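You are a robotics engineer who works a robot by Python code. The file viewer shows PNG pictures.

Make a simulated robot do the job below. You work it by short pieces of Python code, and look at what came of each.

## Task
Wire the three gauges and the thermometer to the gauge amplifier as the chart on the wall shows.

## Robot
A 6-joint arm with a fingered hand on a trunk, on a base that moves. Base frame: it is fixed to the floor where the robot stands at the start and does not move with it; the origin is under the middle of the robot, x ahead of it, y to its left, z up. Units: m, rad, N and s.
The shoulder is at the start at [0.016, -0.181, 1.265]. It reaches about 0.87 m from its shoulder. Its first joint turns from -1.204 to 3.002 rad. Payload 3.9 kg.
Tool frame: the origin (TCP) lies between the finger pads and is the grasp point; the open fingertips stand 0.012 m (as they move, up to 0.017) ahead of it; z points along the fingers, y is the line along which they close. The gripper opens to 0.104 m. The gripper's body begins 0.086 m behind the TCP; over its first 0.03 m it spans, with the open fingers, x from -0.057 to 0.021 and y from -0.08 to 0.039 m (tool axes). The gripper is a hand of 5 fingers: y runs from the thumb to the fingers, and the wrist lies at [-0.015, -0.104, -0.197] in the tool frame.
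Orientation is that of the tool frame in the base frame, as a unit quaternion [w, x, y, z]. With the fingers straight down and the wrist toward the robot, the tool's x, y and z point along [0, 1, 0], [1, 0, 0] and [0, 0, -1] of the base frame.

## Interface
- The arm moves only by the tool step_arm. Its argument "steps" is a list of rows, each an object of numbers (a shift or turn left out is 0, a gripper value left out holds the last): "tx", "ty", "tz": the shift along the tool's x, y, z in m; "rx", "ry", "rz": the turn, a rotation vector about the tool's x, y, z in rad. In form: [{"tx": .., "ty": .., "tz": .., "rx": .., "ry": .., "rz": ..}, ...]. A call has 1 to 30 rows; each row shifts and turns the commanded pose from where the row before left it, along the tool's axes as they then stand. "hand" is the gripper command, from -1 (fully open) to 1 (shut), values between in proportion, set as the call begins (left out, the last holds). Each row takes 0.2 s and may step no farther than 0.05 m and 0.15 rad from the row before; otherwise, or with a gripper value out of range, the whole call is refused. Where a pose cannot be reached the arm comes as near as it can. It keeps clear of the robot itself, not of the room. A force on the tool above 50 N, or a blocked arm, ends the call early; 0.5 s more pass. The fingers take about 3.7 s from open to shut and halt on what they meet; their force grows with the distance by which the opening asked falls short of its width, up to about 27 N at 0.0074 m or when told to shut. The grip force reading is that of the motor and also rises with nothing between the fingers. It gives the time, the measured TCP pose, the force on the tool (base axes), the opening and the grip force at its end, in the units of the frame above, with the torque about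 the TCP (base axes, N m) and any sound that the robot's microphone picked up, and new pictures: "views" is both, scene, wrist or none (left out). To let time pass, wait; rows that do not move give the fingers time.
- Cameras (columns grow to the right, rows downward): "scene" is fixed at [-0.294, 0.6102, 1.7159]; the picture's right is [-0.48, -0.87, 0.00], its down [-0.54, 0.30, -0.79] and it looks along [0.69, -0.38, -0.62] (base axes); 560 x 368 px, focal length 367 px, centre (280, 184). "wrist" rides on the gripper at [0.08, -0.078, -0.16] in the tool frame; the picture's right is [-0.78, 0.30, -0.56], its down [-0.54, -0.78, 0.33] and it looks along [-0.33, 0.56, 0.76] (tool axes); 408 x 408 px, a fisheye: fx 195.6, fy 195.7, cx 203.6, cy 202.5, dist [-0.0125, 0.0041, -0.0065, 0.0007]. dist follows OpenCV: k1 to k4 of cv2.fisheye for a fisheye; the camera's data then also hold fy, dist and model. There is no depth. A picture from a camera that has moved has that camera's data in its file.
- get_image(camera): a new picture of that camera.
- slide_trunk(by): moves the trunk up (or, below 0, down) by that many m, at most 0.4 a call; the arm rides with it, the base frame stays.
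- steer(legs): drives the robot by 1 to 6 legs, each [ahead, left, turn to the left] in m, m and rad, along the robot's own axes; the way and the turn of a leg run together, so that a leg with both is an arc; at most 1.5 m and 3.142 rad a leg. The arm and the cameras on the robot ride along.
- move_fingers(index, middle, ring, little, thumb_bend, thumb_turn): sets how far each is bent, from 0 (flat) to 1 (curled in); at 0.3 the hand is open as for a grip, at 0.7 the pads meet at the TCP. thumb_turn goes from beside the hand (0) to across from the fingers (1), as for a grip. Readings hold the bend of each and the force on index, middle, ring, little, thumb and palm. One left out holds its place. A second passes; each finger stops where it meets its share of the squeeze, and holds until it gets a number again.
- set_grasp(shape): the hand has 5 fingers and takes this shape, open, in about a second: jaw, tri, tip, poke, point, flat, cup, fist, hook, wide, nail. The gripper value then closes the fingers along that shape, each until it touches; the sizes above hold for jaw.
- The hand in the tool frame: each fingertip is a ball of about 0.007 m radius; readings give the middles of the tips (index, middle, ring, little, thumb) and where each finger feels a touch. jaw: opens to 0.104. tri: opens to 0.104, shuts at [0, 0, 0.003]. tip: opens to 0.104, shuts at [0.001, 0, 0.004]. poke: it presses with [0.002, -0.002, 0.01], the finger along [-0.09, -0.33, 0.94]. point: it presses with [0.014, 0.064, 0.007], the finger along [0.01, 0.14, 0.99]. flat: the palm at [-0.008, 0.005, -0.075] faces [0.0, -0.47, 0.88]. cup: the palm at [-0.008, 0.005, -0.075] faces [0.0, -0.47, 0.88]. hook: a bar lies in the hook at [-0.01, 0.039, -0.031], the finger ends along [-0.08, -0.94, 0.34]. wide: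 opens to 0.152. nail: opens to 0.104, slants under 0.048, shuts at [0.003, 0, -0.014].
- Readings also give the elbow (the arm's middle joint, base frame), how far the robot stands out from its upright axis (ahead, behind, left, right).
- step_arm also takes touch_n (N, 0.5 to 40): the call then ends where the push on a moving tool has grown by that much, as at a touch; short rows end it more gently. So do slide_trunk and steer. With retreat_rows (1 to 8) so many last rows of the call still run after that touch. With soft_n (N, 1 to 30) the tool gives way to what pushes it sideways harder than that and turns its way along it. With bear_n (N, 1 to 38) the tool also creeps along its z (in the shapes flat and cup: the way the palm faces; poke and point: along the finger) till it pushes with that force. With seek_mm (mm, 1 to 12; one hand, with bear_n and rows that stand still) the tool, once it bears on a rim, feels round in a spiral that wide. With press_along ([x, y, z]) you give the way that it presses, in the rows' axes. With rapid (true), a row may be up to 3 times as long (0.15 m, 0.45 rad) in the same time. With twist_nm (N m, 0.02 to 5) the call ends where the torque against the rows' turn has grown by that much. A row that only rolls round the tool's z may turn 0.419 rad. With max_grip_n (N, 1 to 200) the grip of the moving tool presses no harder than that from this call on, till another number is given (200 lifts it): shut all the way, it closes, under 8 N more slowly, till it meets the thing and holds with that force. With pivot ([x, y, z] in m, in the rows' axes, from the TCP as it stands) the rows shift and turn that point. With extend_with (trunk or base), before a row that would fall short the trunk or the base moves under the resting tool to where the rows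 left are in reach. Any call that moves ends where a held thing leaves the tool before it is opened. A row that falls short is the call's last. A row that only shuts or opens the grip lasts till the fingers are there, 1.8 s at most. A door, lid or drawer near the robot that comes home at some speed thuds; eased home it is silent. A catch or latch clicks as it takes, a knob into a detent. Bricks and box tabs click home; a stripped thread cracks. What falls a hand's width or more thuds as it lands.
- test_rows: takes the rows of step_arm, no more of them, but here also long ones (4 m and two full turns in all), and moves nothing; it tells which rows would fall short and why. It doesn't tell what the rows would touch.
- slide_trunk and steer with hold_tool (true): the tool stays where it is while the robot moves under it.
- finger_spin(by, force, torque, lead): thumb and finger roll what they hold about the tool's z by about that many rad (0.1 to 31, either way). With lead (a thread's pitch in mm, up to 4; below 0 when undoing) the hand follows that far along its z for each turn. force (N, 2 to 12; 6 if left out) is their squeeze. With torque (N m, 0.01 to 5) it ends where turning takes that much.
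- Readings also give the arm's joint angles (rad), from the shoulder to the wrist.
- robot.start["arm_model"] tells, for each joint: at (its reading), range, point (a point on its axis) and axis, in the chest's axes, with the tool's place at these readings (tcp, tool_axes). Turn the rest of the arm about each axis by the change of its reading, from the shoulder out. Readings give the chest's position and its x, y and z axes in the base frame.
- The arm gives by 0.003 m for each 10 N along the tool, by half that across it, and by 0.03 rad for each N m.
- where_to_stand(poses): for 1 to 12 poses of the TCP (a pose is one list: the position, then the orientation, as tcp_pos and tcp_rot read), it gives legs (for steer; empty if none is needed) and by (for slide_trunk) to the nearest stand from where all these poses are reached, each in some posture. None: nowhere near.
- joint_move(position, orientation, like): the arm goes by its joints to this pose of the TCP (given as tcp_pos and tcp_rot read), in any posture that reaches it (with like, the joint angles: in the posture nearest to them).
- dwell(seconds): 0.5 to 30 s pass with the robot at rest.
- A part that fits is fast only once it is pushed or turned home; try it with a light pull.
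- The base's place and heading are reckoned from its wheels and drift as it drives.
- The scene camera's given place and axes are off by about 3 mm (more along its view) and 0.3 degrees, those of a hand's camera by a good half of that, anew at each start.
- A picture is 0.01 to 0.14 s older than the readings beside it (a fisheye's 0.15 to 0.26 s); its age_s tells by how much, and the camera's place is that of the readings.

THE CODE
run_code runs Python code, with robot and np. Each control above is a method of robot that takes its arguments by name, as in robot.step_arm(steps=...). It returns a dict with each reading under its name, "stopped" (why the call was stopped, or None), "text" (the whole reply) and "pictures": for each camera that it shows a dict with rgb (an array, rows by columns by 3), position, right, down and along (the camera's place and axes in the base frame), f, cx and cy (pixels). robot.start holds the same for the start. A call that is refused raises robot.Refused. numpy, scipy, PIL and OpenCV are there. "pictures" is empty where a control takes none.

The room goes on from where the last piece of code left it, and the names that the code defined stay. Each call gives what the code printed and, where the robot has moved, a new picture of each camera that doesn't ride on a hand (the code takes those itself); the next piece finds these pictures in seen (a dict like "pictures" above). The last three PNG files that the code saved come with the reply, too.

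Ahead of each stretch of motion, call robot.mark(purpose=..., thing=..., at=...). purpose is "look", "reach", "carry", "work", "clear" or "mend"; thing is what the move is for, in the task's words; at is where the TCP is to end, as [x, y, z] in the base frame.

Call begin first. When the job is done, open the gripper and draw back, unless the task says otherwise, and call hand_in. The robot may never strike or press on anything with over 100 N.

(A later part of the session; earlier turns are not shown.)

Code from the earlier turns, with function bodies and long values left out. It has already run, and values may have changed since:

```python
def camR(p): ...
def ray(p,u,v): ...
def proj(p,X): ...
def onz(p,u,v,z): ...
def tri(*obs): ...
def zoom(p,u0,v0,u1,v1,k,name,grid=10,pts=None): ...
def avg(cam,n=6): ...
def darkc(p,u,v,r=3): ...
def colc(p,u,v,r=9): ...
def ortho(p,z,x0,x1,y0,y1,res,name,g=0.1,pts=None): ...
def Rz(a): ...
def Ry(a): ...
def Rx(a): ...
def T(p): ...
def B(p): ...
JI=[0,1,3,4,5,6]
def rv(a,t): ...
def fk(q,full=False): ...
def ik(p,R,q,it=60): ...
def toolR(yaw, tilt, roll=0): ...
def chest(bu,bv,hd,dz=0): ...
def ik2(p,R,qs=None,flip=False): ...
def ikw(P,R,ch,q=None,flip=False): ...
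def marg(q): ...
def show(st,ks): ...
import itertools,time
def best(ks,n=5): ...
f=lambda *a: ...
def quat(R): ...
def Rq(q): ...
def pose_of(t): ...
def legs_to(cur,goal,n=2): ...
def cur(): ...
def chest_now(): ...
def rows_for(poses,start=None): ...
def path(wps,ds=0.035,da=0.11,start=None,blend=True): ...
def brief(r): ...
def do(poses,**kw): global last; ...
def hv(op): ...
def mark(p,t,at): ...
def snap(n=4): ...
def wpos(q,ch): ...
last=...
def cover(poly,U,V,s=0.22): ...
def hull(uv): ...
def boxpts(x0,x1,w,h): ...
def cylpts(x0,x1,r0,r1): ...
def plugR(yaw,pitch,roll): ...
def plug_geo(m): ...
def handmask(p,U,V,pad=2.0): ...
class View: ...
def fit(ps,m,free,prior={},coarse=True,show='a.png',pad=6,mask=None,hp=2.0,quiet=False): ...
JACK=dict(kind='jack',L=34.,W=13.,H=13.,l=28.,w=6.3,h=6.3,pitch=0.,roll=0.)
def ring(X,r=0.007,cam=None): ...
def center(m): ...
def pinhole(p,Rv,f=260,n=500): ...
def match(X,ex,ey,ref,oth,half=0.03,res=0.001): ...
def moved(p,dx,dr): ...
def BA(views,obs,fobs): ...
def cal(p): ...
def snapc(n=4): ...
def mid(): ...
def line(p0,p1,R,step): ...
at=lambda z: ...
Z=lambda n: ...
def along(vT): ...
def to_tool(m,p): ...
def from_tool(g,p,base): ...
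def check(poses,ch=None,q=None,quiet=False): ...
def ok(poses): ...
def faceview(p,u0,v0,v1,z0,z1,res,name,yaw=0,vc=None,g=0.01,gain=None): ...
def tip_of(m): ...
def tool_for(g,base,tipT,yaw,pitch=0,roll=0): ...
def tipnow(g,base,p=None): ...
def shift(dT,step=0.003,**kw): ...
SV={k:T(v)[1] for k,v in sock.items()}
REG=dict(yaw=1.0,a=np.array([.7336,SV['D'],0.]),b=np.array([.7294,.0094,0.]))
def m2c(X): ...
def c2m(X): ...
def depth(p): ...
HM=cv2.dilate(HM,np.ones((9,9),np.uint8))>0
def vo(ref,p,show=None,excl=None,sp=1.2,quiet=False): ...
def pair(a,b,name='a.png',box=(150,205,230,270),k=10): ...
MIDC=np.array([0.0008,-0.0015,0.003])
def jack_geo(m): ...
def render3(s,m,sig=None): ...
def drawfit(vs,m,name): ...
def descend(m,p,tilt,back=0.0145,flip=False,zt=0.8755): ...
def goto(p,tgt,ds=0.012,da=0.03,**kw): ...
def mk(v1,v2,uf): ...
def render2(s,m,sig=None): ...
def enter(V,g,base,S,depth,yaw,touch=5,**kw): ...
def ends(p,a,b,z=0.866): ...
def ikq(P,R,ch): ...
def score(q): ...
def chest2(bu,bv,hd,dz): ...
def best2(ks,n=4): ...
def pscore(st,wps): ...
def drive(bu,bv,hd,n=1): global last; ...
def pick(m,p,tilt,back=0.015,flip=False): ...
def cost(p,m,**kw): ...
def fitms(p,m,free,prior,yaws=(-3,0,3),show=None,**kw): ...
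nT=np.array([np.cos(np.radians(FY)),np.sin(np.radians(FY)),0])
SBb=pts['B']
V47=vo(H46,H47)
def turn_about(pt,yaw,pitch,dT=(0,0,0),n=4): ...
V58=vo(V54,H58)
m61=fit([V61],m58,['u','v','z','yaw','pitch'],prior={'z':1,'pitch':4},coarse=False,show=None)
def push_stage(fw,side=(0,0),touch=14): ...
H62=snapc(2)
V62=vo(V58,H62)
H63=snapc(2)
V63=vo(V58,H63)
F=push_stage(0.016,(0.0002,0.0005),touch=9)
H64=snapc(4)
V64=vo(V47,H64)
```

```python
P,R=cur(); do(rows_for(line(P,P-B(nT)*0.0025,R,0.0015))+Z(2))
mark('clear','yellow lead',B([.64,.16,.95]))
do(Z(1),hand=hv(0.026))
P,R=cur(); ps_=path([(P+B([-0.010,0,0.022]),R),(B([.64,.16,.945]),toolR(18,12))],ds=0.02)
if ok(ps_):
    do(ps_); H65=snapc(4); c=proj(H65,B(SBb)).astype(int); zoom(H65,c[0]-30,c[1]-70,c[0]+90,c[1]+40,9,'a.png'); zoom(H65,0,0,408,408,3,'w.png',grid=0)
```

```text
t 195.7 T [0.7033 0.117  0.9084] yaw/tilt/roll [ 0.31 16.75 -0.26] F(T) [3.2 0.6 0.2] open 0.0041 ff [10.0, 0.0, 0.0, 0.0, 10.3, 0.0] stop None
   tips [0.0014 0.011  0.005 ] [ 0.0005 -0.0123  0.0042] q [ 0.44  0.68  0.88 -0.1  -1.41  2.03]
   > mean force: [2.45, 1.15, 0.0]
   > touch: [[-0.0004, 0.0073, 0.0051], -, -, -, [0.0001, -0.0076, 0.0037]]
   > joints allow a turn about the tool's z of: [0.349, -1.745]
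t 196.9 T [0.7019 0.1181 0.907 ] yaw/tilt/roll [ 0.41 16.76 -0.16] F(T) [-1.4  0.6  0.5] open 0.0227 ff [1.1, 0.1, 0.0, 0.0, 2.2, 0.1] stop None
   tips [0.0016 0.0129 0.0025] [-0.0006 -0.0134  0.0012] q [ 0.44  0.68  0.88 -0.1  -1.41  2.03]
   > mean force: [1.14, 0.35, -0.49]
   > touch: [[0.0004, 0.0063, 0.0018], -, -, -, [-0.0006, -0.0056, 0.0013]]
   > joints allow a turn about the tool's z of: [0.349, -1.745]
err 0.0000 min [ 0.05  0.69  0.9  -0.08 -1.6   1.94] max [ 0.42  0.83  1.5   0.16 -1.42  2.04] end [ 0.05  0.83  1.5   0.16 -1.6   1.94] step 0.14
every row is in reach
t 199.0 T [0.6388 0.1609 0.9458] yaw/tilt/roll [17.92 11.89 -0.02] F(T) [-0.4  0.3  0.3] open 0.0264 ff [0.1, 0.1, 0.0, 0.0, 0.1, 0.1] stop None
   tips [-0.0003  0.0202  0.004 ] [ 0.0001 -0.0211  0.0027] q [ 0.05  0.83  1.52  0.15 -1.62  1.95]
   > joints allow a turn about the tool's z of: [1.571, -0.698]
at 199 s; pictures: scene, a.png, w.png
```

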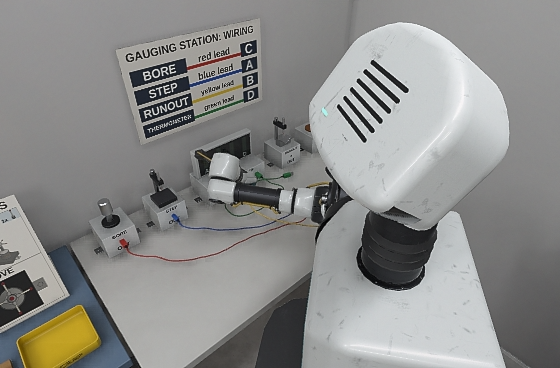

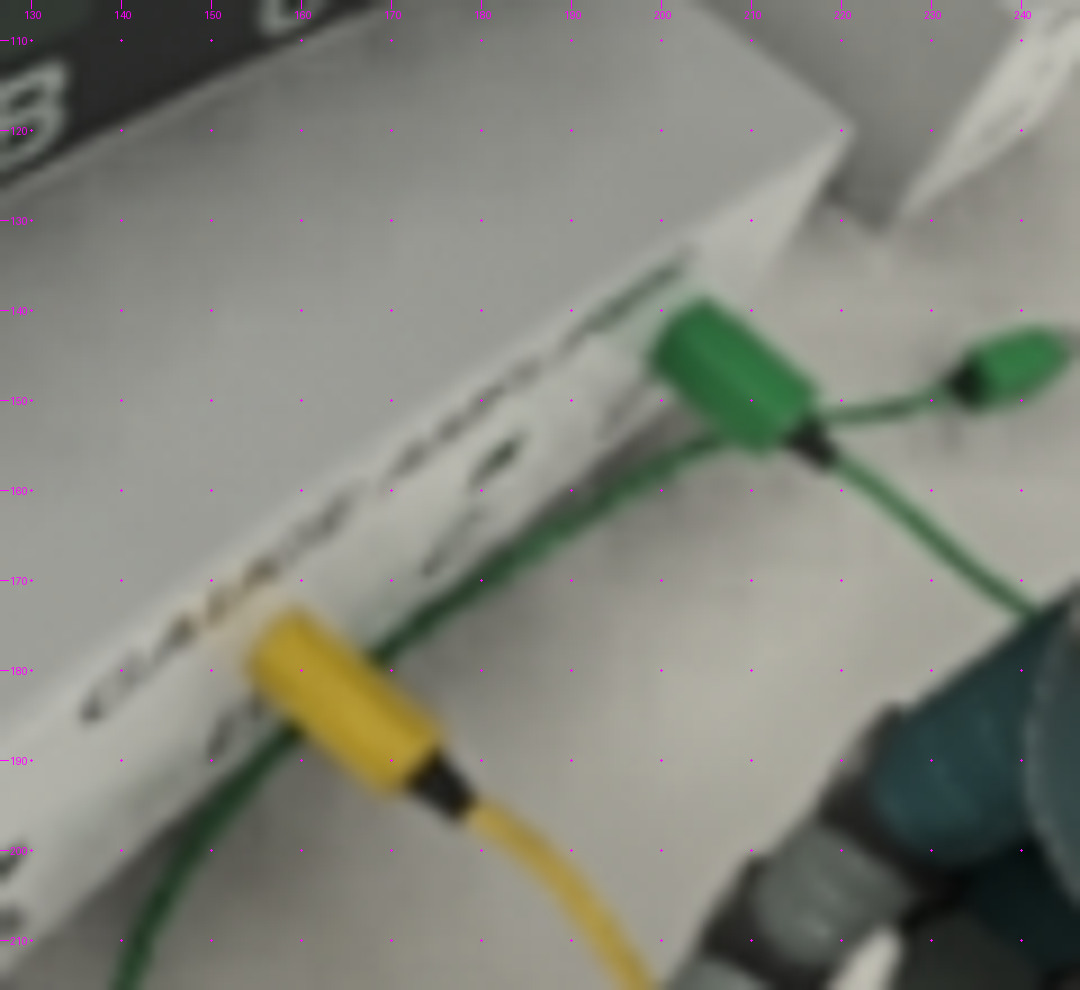

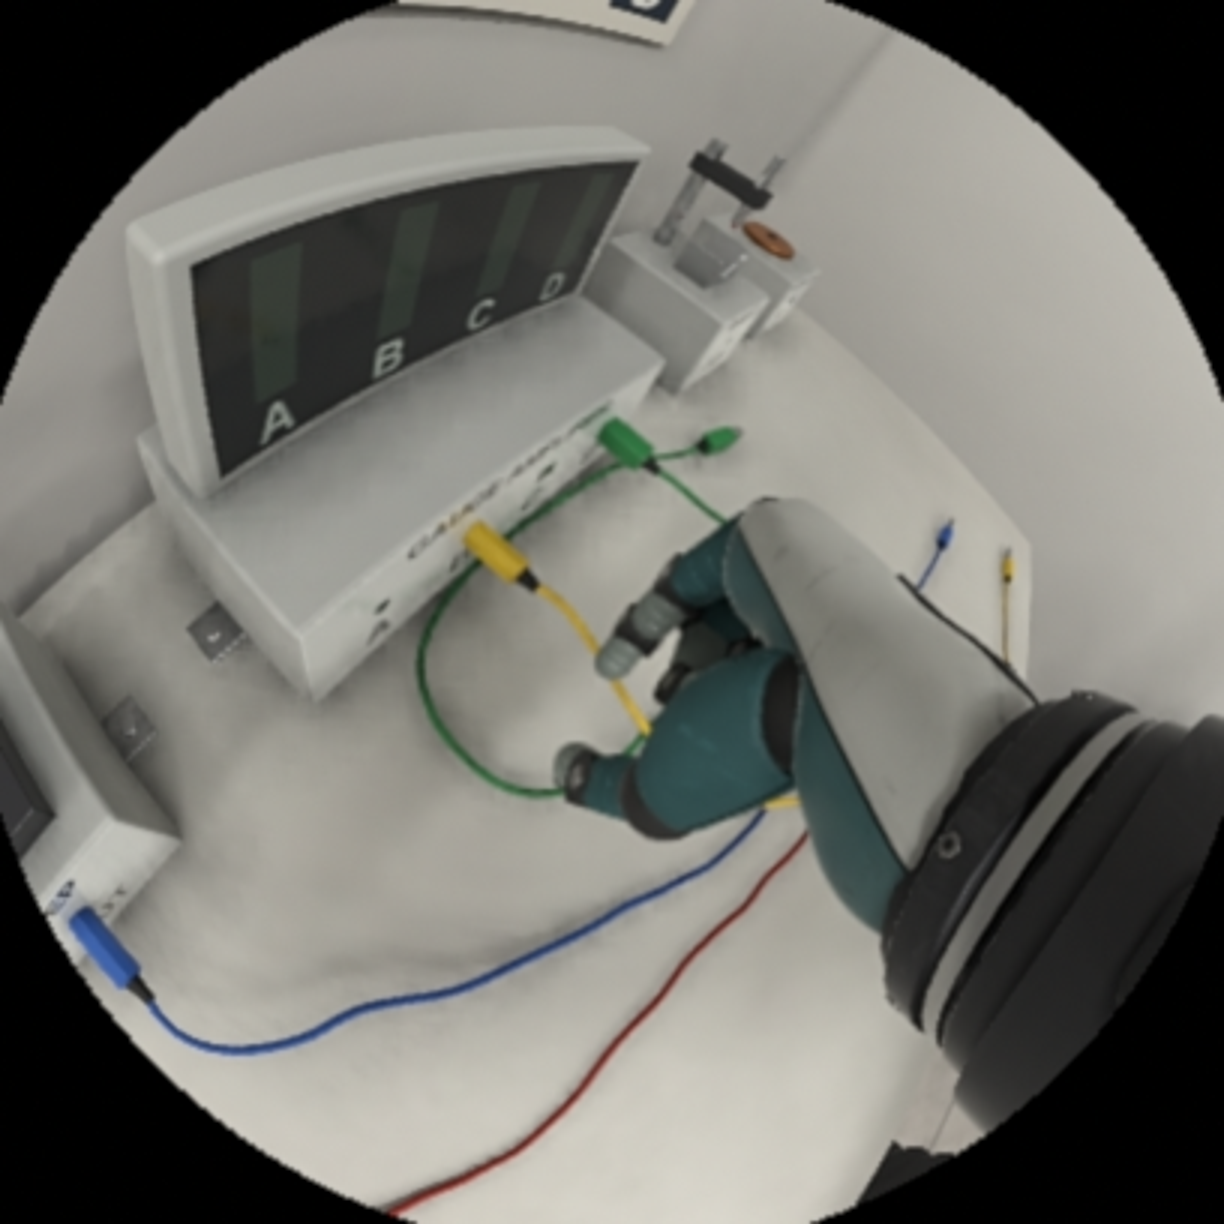

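```python
def wB(p,yaw,s,tl): return [(p[0],p[1],.872,yaw,tl),(p[0],p[1],.91,yaw,tl),(.57,(p[1]+SV[s])/2+0.05,.94,135,tl),(.64,SV[s],.91,180,tl),(.727,SV[s],.91,180,tl)]
out={}
t0=time.time()
for bu in (0.035,):
  for bv in np.arange(-0.2,0.36,0.04):
    for hd in (18,26,34,42,50,58,66,74):
      for dz in (-0.05,0.01,0.07):
        st=(bu,round(bv,2),hd,dz)
        out[st]={'b12':pscore(st,wB((.463,-.266),83,'A',-12)),'b18':pscore(st,wB((.463,-.266),83,'A',-18)),'r14':pscore(st,wB((.468,-.096),86,'C',-14)),'r20':pscore(st,wB((.468,-.096),86,'C',-20)),
                 'y14':pscore(st,wB((.36,-.339),90,'RUNOUT',-14)),'y20':pscore(st,wB((.36,-.339),90,'RUNOUT',-20)),'g16':pscore(st,wB((.687,-.118),76,'THERM',-16)[:2]+wB((.687,-.118),76,'THERM',-16)[3:])}
print(time.time()-t0); res=out
for ks in (['b12'],['b18'],['b12','r14'],['b18','r14'],['b18','r20'],['y14','g16'],['y20','g16'],['b18','r14','g16'],['b18','g16'],['b18','y20']): best(ks,4)
```

```text
28.56459403038025
['b12'] [(-1.0, (0.035, 0.36, 74.0, 0.07)), (-1.0, (0.035, 0.36, 74.0, 0.01)), (-1.0, (0.035, 0.36, 74.0, -0.05)), (-1.0, (0.035, 0.36, 66.0, 0.07))]
['b18'] [(0.2, (0.035, -0.2, 74.0, 0.07)), (0.19, (0.035, -0.08, 58.0, 0.07)), (0.19, (0.035, -0.16, 66.0, 0.07)), (0.18, (0.035, 0.08, 34.0, 0.07))]
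['b12', 'r14'] [(-1.0, (0.035, 0.36, 74.0, 0.07)), (-1.0, (0.035, 0.36, 74.0, 0.01)), (-1.0, (0.035, 0.36, 74.0, -0.05)), (-1.0, (0.035, 0.36, 66.0, 0.07))]
['b18', 'r14'] [(0.05, (0.035, -0.16, 74.0, 0.07)), (0.05, (0.035, 0.08, 34.0, 0.07)), (-0.07, (0.035, -0.12, 66.0, 0.07)), (-0.1, (0.035, -0.2, 74.0, 0.07))]
['b18', 'r20'] [(-0.01, (0.035, -0.16, 74.0, 0.07)), (-0.09, (0.035, 0.08, 34.0, 0.07)), (-0.14, (0.035, -0.12, 66.0, 0.07)), (-0.15, (0.035, -0.2, 74.0, 0.07))]
['y14', 'g16'] [(0.1, (0.035, -0.12, 42.0, 0.07)), (-0.05, (0.035, -0.16, 42.0, 0.07)), (-0.08, (0.035, -0.16, 50.0, 0.07)), (-0.2, (0.035, -0.12, 50.0, 0.07))]
['y20', 'g16'] [(0.13, (0.035, -0.12, 42.0, 0.07)), (-0.08, (0.035, -0.16, 50.0, 0.07)), (-0.2, (0.035, -0.12, 50.0, 0.07)), (-0.27, (0.035, -0.16, 42.0, 0.07))]
['b18', 'r14', 'g16'] [(-0.67, (0.035, -0.04, 42.0, 0.01)), (-1.0, (0.035, 0.36, 74.0, 0.07)), (-1.0, (0.035, 0.36, 74.0, 0.01)), (-1.0, (0.035, 0.36, 74.0, -0.05))]
['b18', 'g16'] [(0.05, (0.035, -0.04, 34.0, -0.05)), (-0.29, (0.035, -0.04, 42.0, 0.01)), (-1.0, (0.035, 0.36, 74.0, 0.07)), (-1.0, (0.035, 0.36, 74.0, 0.01))]
['b18', 'y20'] [(-1.0, (0.035, 0.36, 74.0, 0.07)), (-1.0, (0.035, 0.36, 74.0, 0.01)), (-1.0, (0.035, 0.36, 74.0, -0.05)), (-1.0, (0.035, 0.36, 66.0, 0.07))]
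at 199 s; pictures: none, as the robot has not moved
```

```python
out={}
for bv in np.arange(0.06,0.27,0.02):
    for hd in (22,25,28,31,34,37,40):
        st=(0.035,round(bv,2),hd,0.07)
        out[st]={'b21':pscore(st,wB((.463,-.266),83,'A',-21)),'b24':pscore(st,wB((.463,-.266),83,'A',-24)),'r11':pscore(st,wB((.468,-.096),86,'C',-11)),'r15':pscore(st,wB((.468,-.096),86,'C',-15))}
res=out
for ks in (['b21','r11'],['b21','r15'],['b24','r11'],['b24','r15']): best(ks,5)
ch=chest2(.035,.14,32,.07)
for t in wB((.463,-.266),83,'A',-23)+wB((.468,-.096),86,'C',-15):
    q=ikq(B(t[:3]),toolR(t[3],t[4]),ch); print(np.round(t,2),None if q is None else np.round(q[JI],2))
# where the hand rides to
x=last['robot x, y, heading']; P,R=cur(); g=B(m2c([.035,.14,0])); print(T(g+Rz(np.radians(33)-x[2])@(P-[x[0],x[1],0])))
```

```text
['b21', 'r11'] [(0.09, (0.035, 0.06, 37.0, 0.07)), (-1.0, (0.035, 0.26, 40.0, 0.07)), (-1.0, (0.035, 0.26, 37.0, 0.07)), (-1.0, (0.035, 0.26, 34.0, 0.07)), (-1.0, (0.035, 0.26, 31.0, 0.07))]
['b21', 'r15'] [(0.18, (0.035, 0.12, 31.0, 0.07)), (0.04, (0.035, 0.1, 31.0, 0.07)), (0.03, (0.035, 0.08, 34.0, 0.07)), (-0.01, (0.035, 0.06, 37.0, 0.07)), (-0.11, (0.035, 0.08, 31.0, 0.07))]
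['b24', 'r11'] [(0.05, (0.035, 0.06, 37.0, 0.07)), (0.03, (0.035, 0.06, 40.0, 0.07)), (0.0, (0.035, 0.08, 37.0, 0.07)), (-0.4, (0.035, 0.1, 34.0, 0.07)), (-1.0, (0.035, 0.26, 40.0, 0.07))]
['b24', 'r15'] [(0.19, (0.035, 0.1, 34.0, 0.07)), (0.19, (0.035, 0.12, 31.0, 0.07)), (0.08, (0.035, 0.14, 31.0, 0.07)), (0.04, (0.035, 0.1, 31.0, 0.07)), (0.03, (0.035, 0.06, 40.0, 0.07))]
[  0.46  -0.27   0.87  83.   -23.  ] [-0.65  0.93  1.91 -0.06 -1.04  1.02]
[  0.46  -0.27   0.91  83.   -23.  ] None
[  0.57  -0.     0.94 135.   -23.  ] [ 0.03  0.25  2.    0.18 -1.28 -0.47]
[  0.64   0.16   0.91 180.   -23.  ] [ 0.45  0.06  1.46  0.56 -1.35 -1.34]
[  0.73   0.16   0.91 180.   -23.  ] [ 0.78  0.1   0.9   0.64 -1.18 -1.51]
[  0.47  -0.1    0.87  86.   -15.  ] [-0.29  0.25  2.02 -0.28 -1.26  0.48]
[  0.47  -0.1    0.91  86.   -15.  ] [-0.27  0.29  2.13 -0.24 -1.39  0.46]
[  0.57   0.03   0.94 135.   -15.  ] [ 0.1   0.23  1.97  0.27 -1.37 -0.43]
[  0.64   0.05   0.91 180.   -15.  ] [ 0.44  0.35  1.43  0.88 -1.45 -1.31]
[  0.73   0.05   0.91 180.   -15.  ] [ 0.87  0.3   0.73  0.83 -1.33 -1.61]
[ 0.59   -0.3184  0.9458]
at 199 s; pictures: none, as the robot has not moved
```

```python
mark('reach','blue lead',B(m2c([.463,-.266,.872])))
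drive(0.03,0.105,32,n=1)
H66=snapc(4); S5=avg('scene',4)
zoom(H66,0,0,408,408,3,'w.png',grid=20,pts=[proj(H66,B(m2c([.7336,SV[k],.905]))) for k in SV]+[proj(H66,B(m2c(x))) for x in ([.463,-.266,.866],[.468,-.096,.866],[.687,-.118,.866])])
```

```text
[[-0.101 -0.305 -0.319]]
t 202.5 T [ 0.5866 -0.3621  0.9467] yaw/tilt/roll [-0.6  11.88 -0.08] F(T) [-0.6 -0.3  0.9] open 0.0264 ff [0.0, 0.0, 0.0, 0.1, 0.0, 0.1] stop None
   tips [-0.0003  0.0202  0.004 ] [ 0.0001 -0.0211  0.0027] q [ 0.05  0.83  1.52  0.15 -1.62  1.94]
base [0.0337 0.0963 0.    ] 31.512457310160865
at 203 s; pictures: scene, w.png
```

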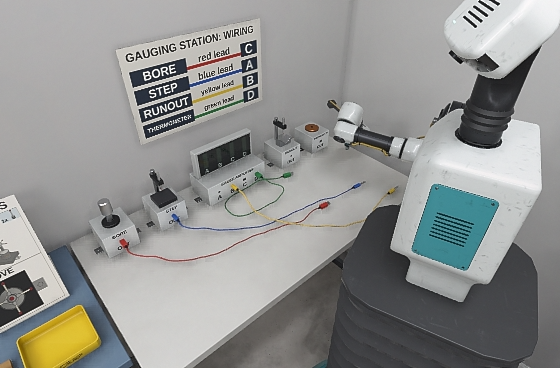

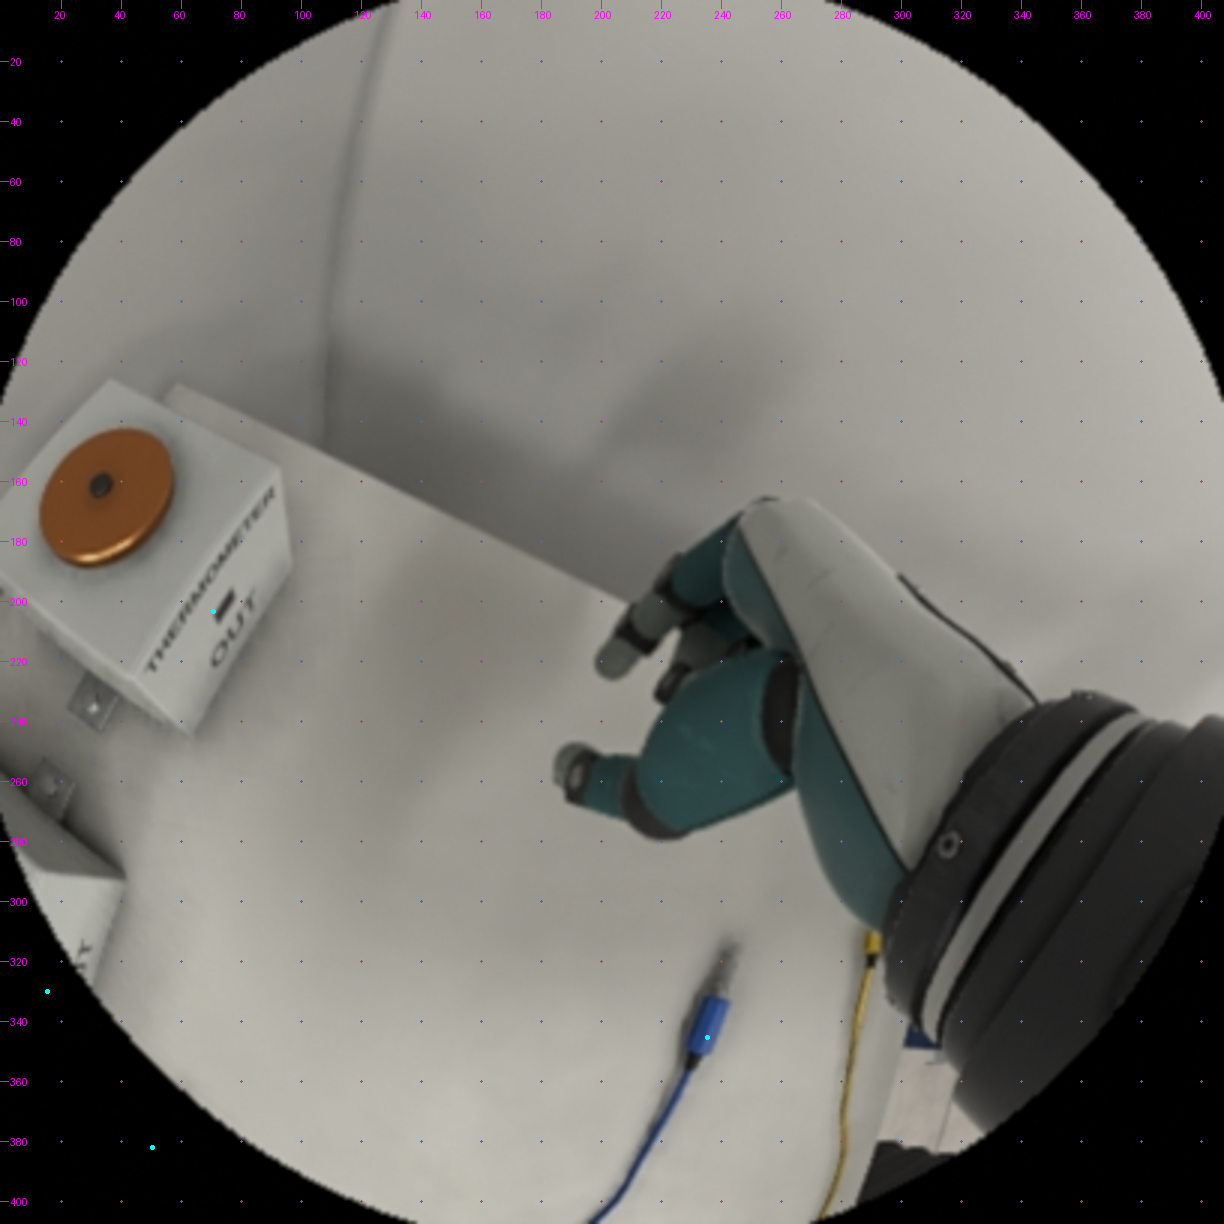

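```python
ST=T(onz(H66,74.3,201.4,.905));print(ST,m2c([.7336,SV['THERM'],.905]))
c=T(onz(H66,235.5,341.5,.8667))*1000; mb=fitms(H66,dict(JACK,u=c[0]-1.5,v=c[1]-14.5,z=866.7,yaw=-96),['u','v','yaw'],{})
REG.update(a=np.array([.7336,SV['THERM'],0]),b=ST*[1,1,0]); cb_=T(center(mb)); print(cb_,m2c([.4628,-.2657,.866]))
ortho(S5,0.865,0.2,0.9,-0.4,0.75,0.0008,'a.png')
def descend(m,p,tilt,back=0.0145,flip=False,zt=0.8755):
    R,o,*_=plug_geo(m); c=T(o-R[:,0]*back); Rg=toolR(m['yaw']+(180 if flip else 0),tilt,ROLL); at=lambda z:B([c[0],c[1],z])-Rg@MIDC
    st=(p['tp'],p['tR']); ps_=path([(at(zt),Rg)],ds=0.007,da=0.06,start=st)
    if not ok(ps_+[(at(0.868),Rg)]): raise RuntimeError('reach')
    do(rows_for(ps_+line(at(zt),at(0.865),Rg,0.001),st),touch_n=3)
ROLL=2.5; yw=mb['yaw']+180
ps_=path([(B([.54,-.29,.925]),toolR(42,-8)),(B([cb_[0],cb_[1]+.006,.90]),toolR(yw,-21,ROLL))],ds=0.03,da=0.12)
SA=m2c([.7336,SV['A'],.905])
ok(ps_); ok(path([(B([.54,-.29,.925]),toolR(42,-8)),(B([cb_[0],cb_[1],.872]),toolR(yw,-21,ROLL)),(B([cb_[0]+.01,cb_[1]+.03,.92]),toolR(yw+8,-21)),(B([.57,0,.95]),toolR(135,-21)),(B([.63,SA[1]+.02,.95]),toolR(170,-21)),(B([.66,SA[1],.91]),toolR(181,-21)),(B([SA[0]-.007,SA[1],.91]),toolR(181,-21))],ds=0.06,da=0.2))
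```

```text
[ 0.7316 -0.3461  0.905 ] [ 0.7345 -0.3417  0.905 ]
[(np.float64(6.67), -92.9), (np.float64(6.67), -93.0), (np.float64(6.67), -93.0)]
{'u': 466.24, 'v': -277.25, 'yaw': -92.91}
[ 0.467  -0.2627  0.8667] [ 0.4592 -0.2618  0.866 ]
err 0.0001 min [-0.6   0.78  1.52  0.05 -1.61  0.93] max [ 0.04  0.94  2.05  0.15 -1.16  1.91] end [-0.6   0.94  2.05  0.05 -1.16  0.93] step 0.10
every row is in reach
err 0.0001 min [-0.59 -0.12  0.79  0.01 -1.61 -1.48] max [ 0.85  0.92  2.12  0.58 -1.11  1.88] end [ 0.85  0.04  0.79  0.58 -1.16 -1.48] step 0.38
every row is in reach
at 203 s; pictures: scene, a.png
```

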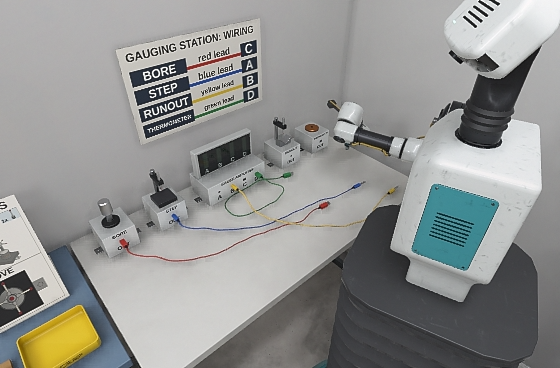

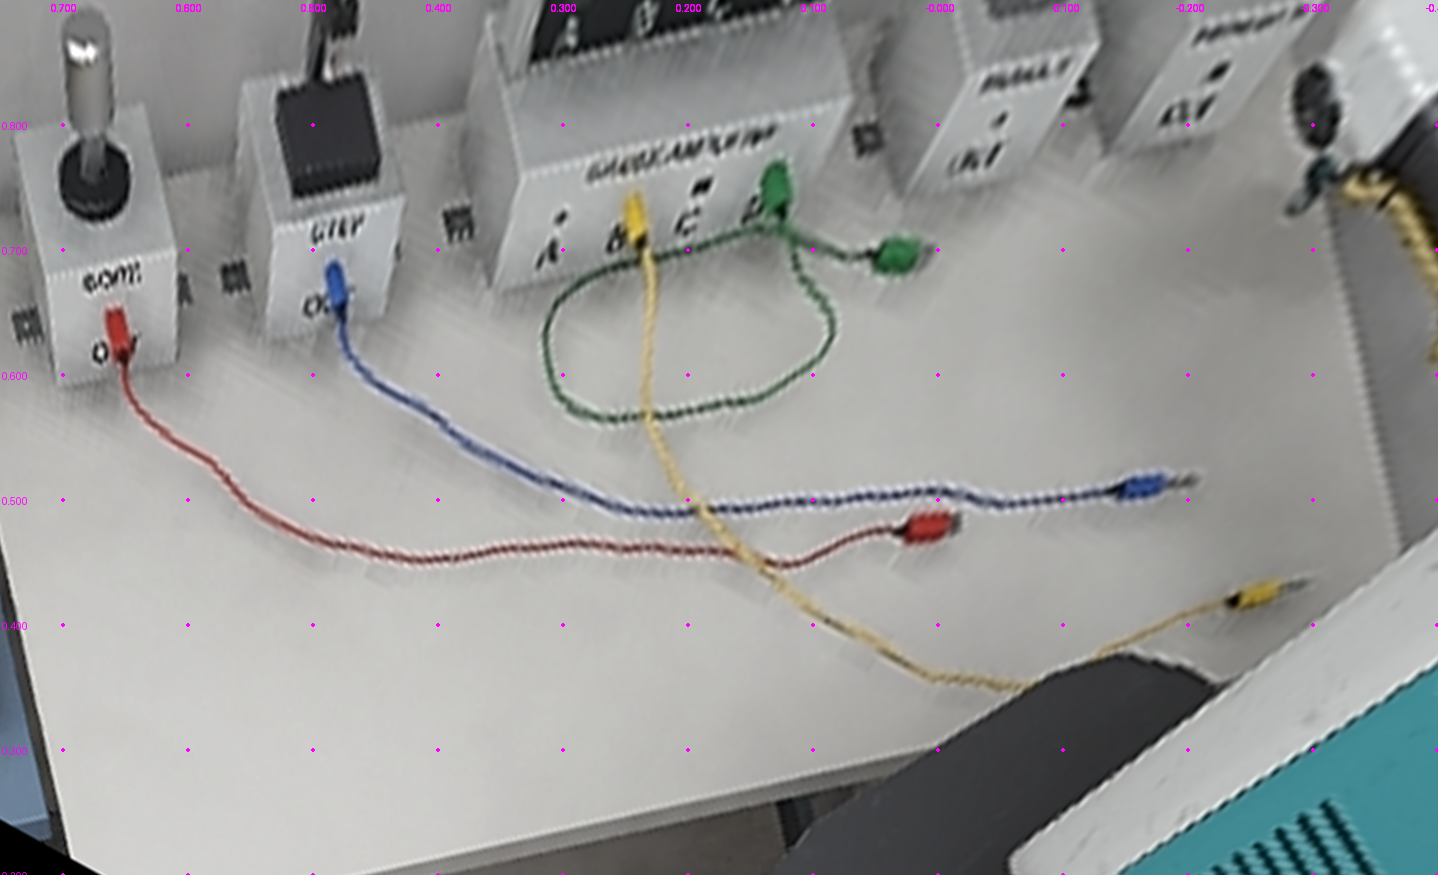

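```python
import inspect
print(cur())
print(len(ps_), ps_[-1])
```

```text
(array([ 0.6511, -0.2265,  0.9467]), array([[ 0.9575,  0.2059,  0.2018],
       [ 0.2018, -0.9786,  0.041 ],
       [ 0.2059,  0.0014, -0.9786]]))
16 (array([ 0.5115, -0.1495,  0.9   ]), array([[-0.1709,  0.9851,  0.0195],
       [ 0.9179,  0.1664, -0.3601],
       [-0.358 , -0.0436, -0.9327]]))
at 203 s; pictures: none, as the robot has not moved
```

```python
r=do(ps_)
p=snapc()
print(mb)
mb1=fit([p],mb,['u','v','yaw'])
print(mb1, center(mb1))
```

```text
t 207.0 T [ 0.4693 -0.2568  0.8987] yaw/tilt/roll [ 87.8  -20.64   2.63] F(T) [ 0.5 -0.4 -0.7] open 0.0264 ff [0.0, 0.1, 0.0, 0.0, 0.1, 0.0] stop None
   tips [-0.0003  0.0202  0.004 ] [ 0.0001 -0.0211  0.0027] q [-0.58  0.93  2.05  0.05 -1.18  0.91]
   > joints allow a turn about the tool's z of: [1.745, -0.175]
{'kind': 'jack', 'L': 29.2, 'W': 12.3, 'H': 12.3, 'l': 30.3, 'w': 5, 'h': 6.3, 'pitch': 0.0, 'roll': 0.0, 'u': 466.235993277226, 'v': -277.25071274359044, 'z': 866.7, 'yaw': -92.91440996250361}
{'u': '462.78±0.32', 'v': '-279.67±0.35', 'yaw': '-96.88±0.77'} rms 4.4
{'kind': 'jack', 'L': 29.2, 'W': 12.3, 'H': 12.3, 'l': 30.3, 'w': 5, 'h': 6.3, 'pitch': 0.0, 'roll': 0.0, 'u': 462.781371858807, 'v': -279.6688576884275, 'z': 866.7, 'yaw': -96.87966620634315} [ 0.5109 -0.1583  0.8667]
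at 207 s; pictures: scene, a.png
```

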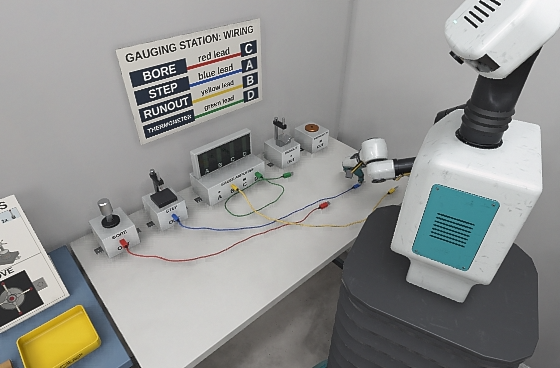

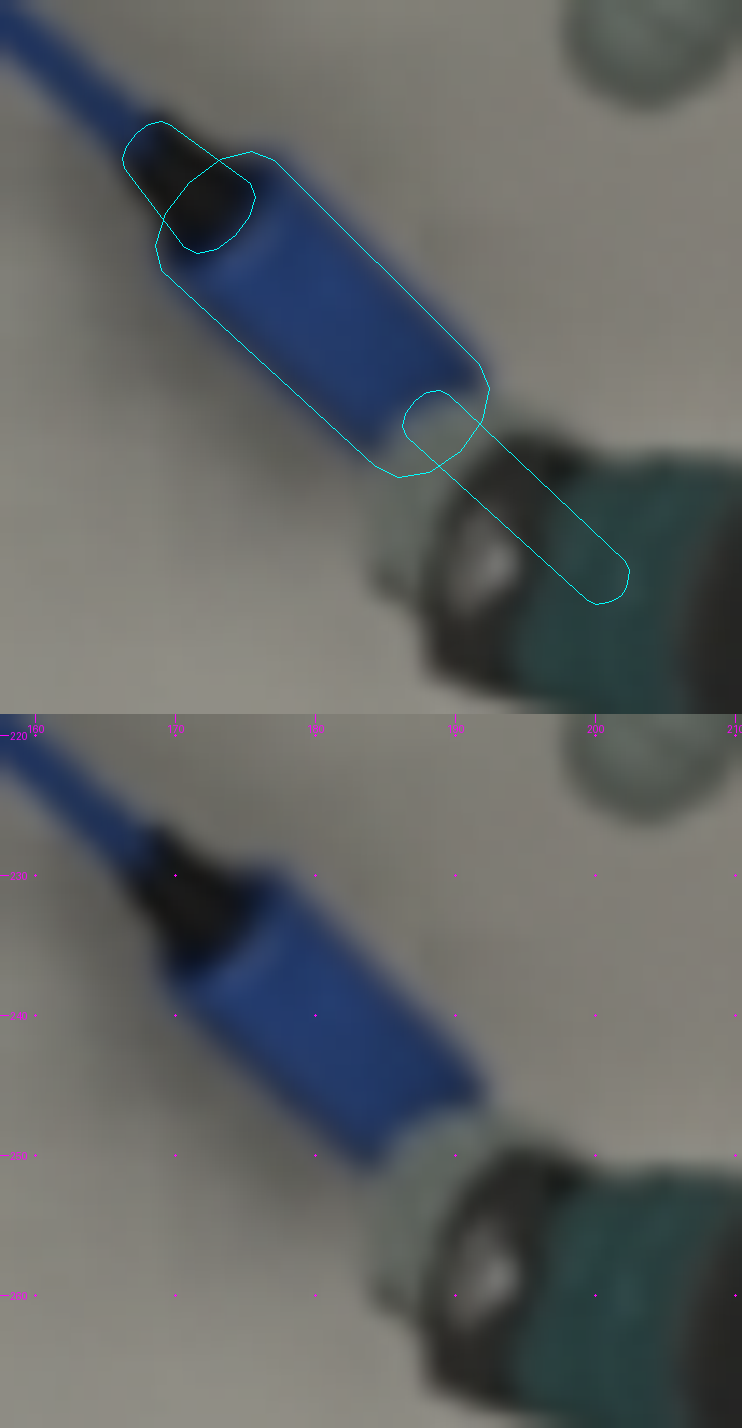

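```python
print(MIDC, ROLL)
zoom(p,0,0,408,408,3,'b.png',grid=0)
```

```text
[ 0.0008 -0.0015  0.003 ] 2.5
at 207 s; pictures: b.png
```

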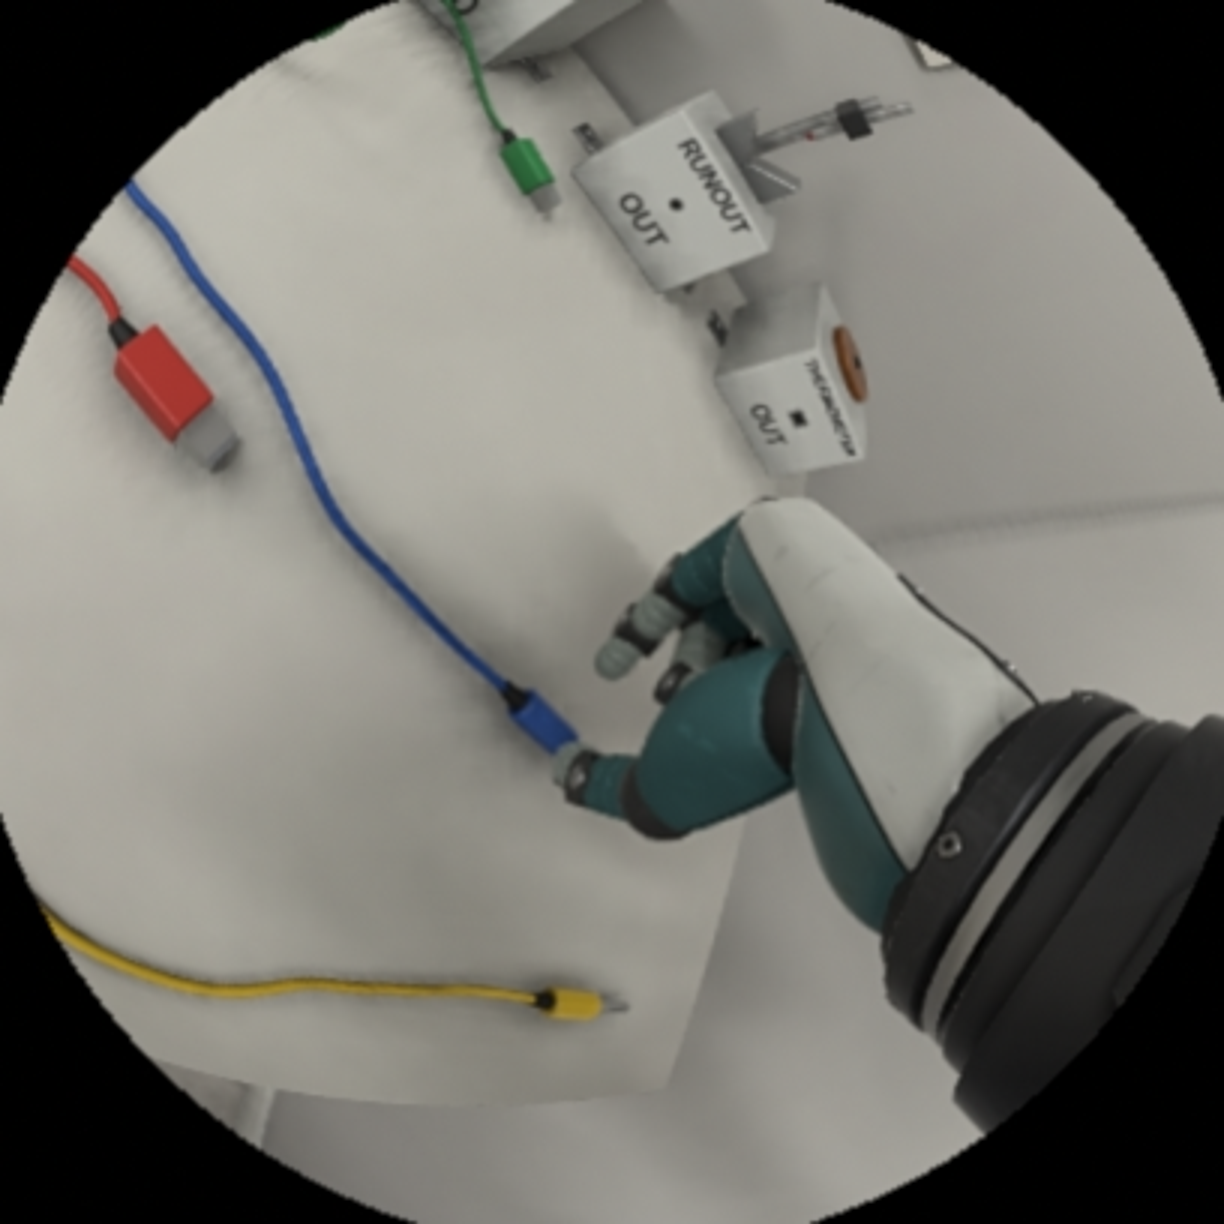

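```python
print(HM.shape, HM.mean())
from PIL import Image
im=p['rgb'].copy(); im[HM]=(im[HM]*0.6+np.array([100,0,0])).astype(np.uint8)
Image.fromarray(im).crop((140,180,280,300)).resize((1120,960),Image.BICUBIC).save('b.png')
```

```text
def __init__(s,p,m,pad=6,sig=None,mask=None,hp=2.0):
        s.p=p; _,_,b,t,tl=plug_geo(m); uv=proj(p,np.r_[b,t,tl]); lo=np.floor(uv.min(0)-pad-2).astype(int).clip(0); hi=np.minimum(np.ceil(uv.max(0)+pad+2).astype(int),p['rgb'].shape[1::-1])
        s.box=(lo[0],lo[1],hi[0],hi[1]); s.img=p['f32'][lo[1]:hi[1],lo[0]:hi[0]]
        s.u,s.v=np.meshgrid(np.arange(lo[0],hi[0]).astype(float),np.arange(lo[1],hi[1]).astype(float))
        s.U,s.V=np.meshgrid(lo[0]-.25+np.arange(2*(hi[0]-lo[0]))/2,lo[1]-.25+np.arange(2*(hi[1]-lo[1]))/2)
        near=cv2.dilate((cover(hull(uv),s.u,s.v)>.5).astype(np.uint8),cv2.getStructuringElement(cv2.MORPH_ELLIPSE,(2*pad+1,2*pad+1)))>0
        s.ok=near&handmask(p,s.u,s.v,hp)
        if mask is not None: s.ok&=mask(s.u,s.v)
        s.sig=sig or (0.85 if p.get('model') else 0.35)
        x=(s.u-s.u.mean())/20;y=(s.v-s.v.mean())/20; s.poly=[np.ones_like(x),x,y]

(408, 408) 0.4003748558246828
at 207 s; pictures: b.png
```

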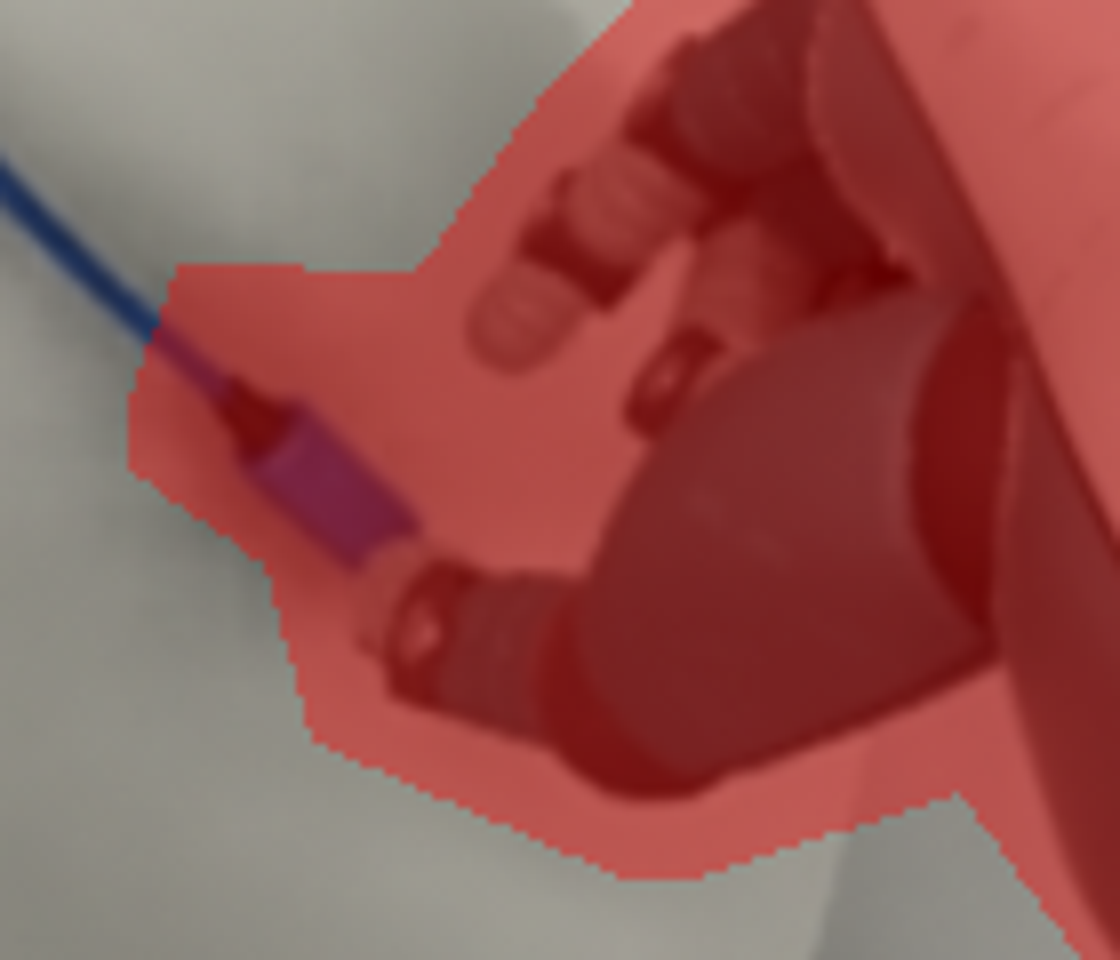

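```python
mk=lambda u,v:((u-186)*0.72+(v-247)*0.69)<-0.5
mb2=fitms(p,mb1,['u','v','yaw'],{},yaws=(-3,0,3,6),show='a.png',mask=mk)
print(T(center(mb2)))
mb3=fit([p],mb2,['u','v','yaw','W','H'],coarse=False,show=None,mask=mk)
```

```text
[(np.float64(4.67), -96.8), (np.float64(4.67), -96.8), (np.float64(4.67), -96.6), (np.float64(4.67), -96.6)]
{'u': 462.82, 'v': -279.68, 'yaw': -96.77}
[ 0.4645 -0.2652  0.8667]
{'u': '462.83±0.42', 'v': '-279.73±0.39', 'yaw': '-96.75±0.97', 'W': '11.91±0.58', 'H': '12.30±0.00'} rms 4.5
at 207 s; pictures: a.png
```

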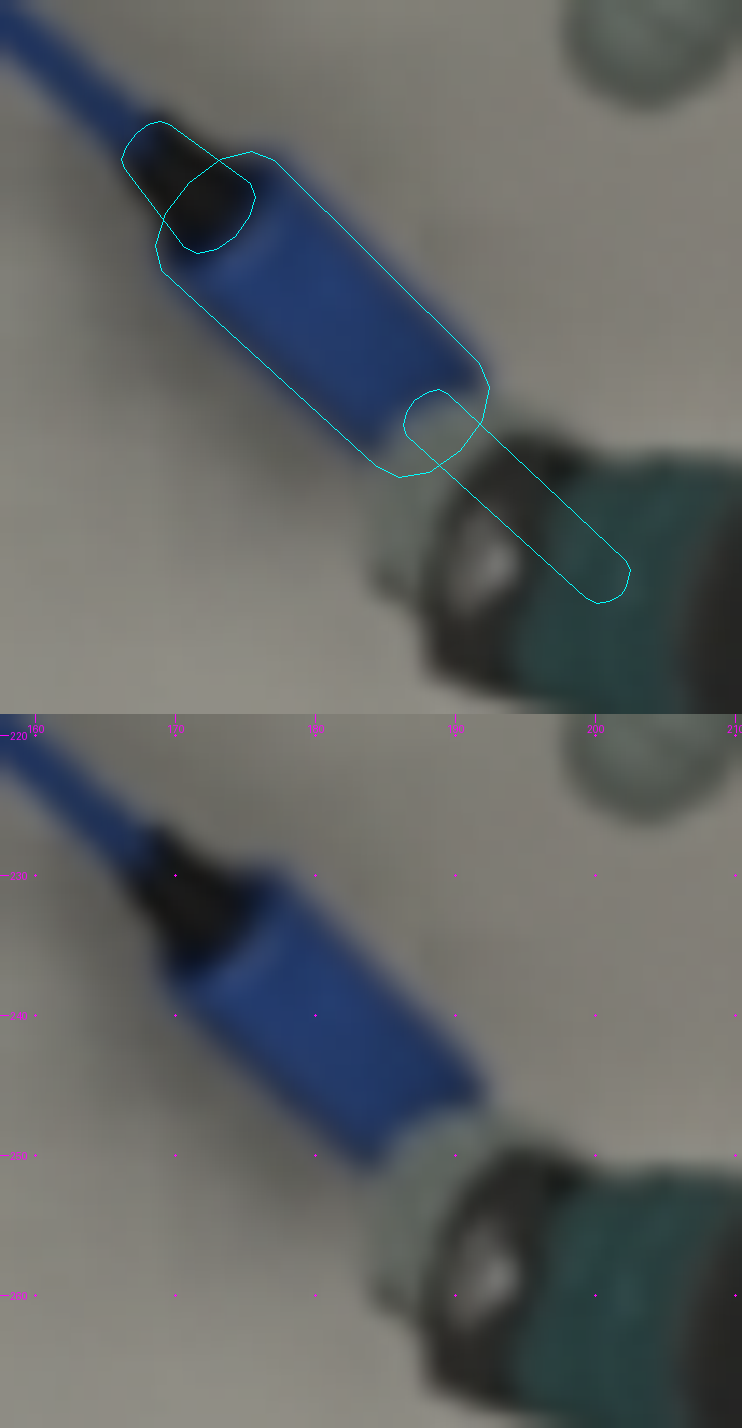

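```python
p_bR=p
def setyaw(m,yaw,back=15):
    m1=dict(m); d=T(plugR(yaw,m['pitch'],0)[:,0]-plugR(m['yaw'],m['pitch'],0)[:,0])*back; m1.update(yaw=yaw,u=m['u']+d[0],v=m['v']+d[1]); return m1
mb4=setyaw(mb2,-95.5)
mark('reach','blue lead',center(mb4))
H,mh,g=pick(mb4,p,-21,flip=True)
print(g)
```

```text
err 0.0000 min [-0.59  0.8   1.95 -0.01 -1.16  0.84] max [-0.52  0.93  2.04  0.05 -1.15  0.92] end [-0.52  0.8   1.95 -0.01 -1.15  0.84] step 0.03
every row is in reach
t 210.0 T [ 0.4664 -0.2646  0.8737] yaw/tilt/roll [ 85.63 -21.15   2.43] F(T) [-0.2  0.5  0.6] open 0.0265 ff [0.9, 0.1, 0.0, 0.0, 0.1, 0.0] stop stopped in row 13: the force on the tool changed by as much as was asked; the commanded pose now lies on the row's line, as far along as the tool got
   tips [-0.0003  0.0202  0.004 ] [ 0.0001 -0.0211  0.0027] q [-0.52  0.8   1.96 -0.02 -1.16  0.84]
   > touch: [[0.0036, 0.0214, 0.0128], -, -, -, -]
   > joints allow a turn about the tool's z of: [1.745, -0.524]
   > stopped in row 13: the force on the tool changed by as much as was asked; the commanded pose now lies on the row's line, as far along as the tool got
{'u': '463.98±0.24', 'v': '-280.32±0.32', 'yaw': '-95.86±0.60'} rms 4.7
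centre in tool [ 0.0014 -0.0005  0.0078] [-0.9323 -0.0096  0.3615]
t 212.6 T [ 0.4664 -0.2645  0.8753] yaw/tilt/roll [ 85.53 -21.26   2.34] F(T) [ 0.2 -1.3  3.2] open 0.0081 ff [15.6, 0.0, 0.0, 0.0, 12.7, 0.1] stop None
   tips [0.0048 0.0111 0.0045] [-0.0008 -0.0103  0.0017] q [-0.52  0.8   1.97 -0.02 -1.16  0.84]
   > mean force: [0.6, -1.74, 6.31]
   > touch: [[0.0053, 0.0084, 0.0076], -, -, -, [0.001, -0.0065, 0.0037]]
   > joints allow a turn about the tool's z of: [1.745, -0.524]
{'u': '467.96±0.35', 'v': '-279.87±0.76', 'z': '866.67±0.49', 'yaw': '-80.89±0.59', 'pitch': '-0.52±0.89'} rms 5.4
(array([-0.011 ,  0.0036,  0.0138]), array([[-0.9024,  0.2188, -0.3713],
       [ 0.2497,  0.9676, -0.0365],
       [ 0.3513, -0.1256, -0.9278]]))
at 213 s; pictures: scene, a.png
```

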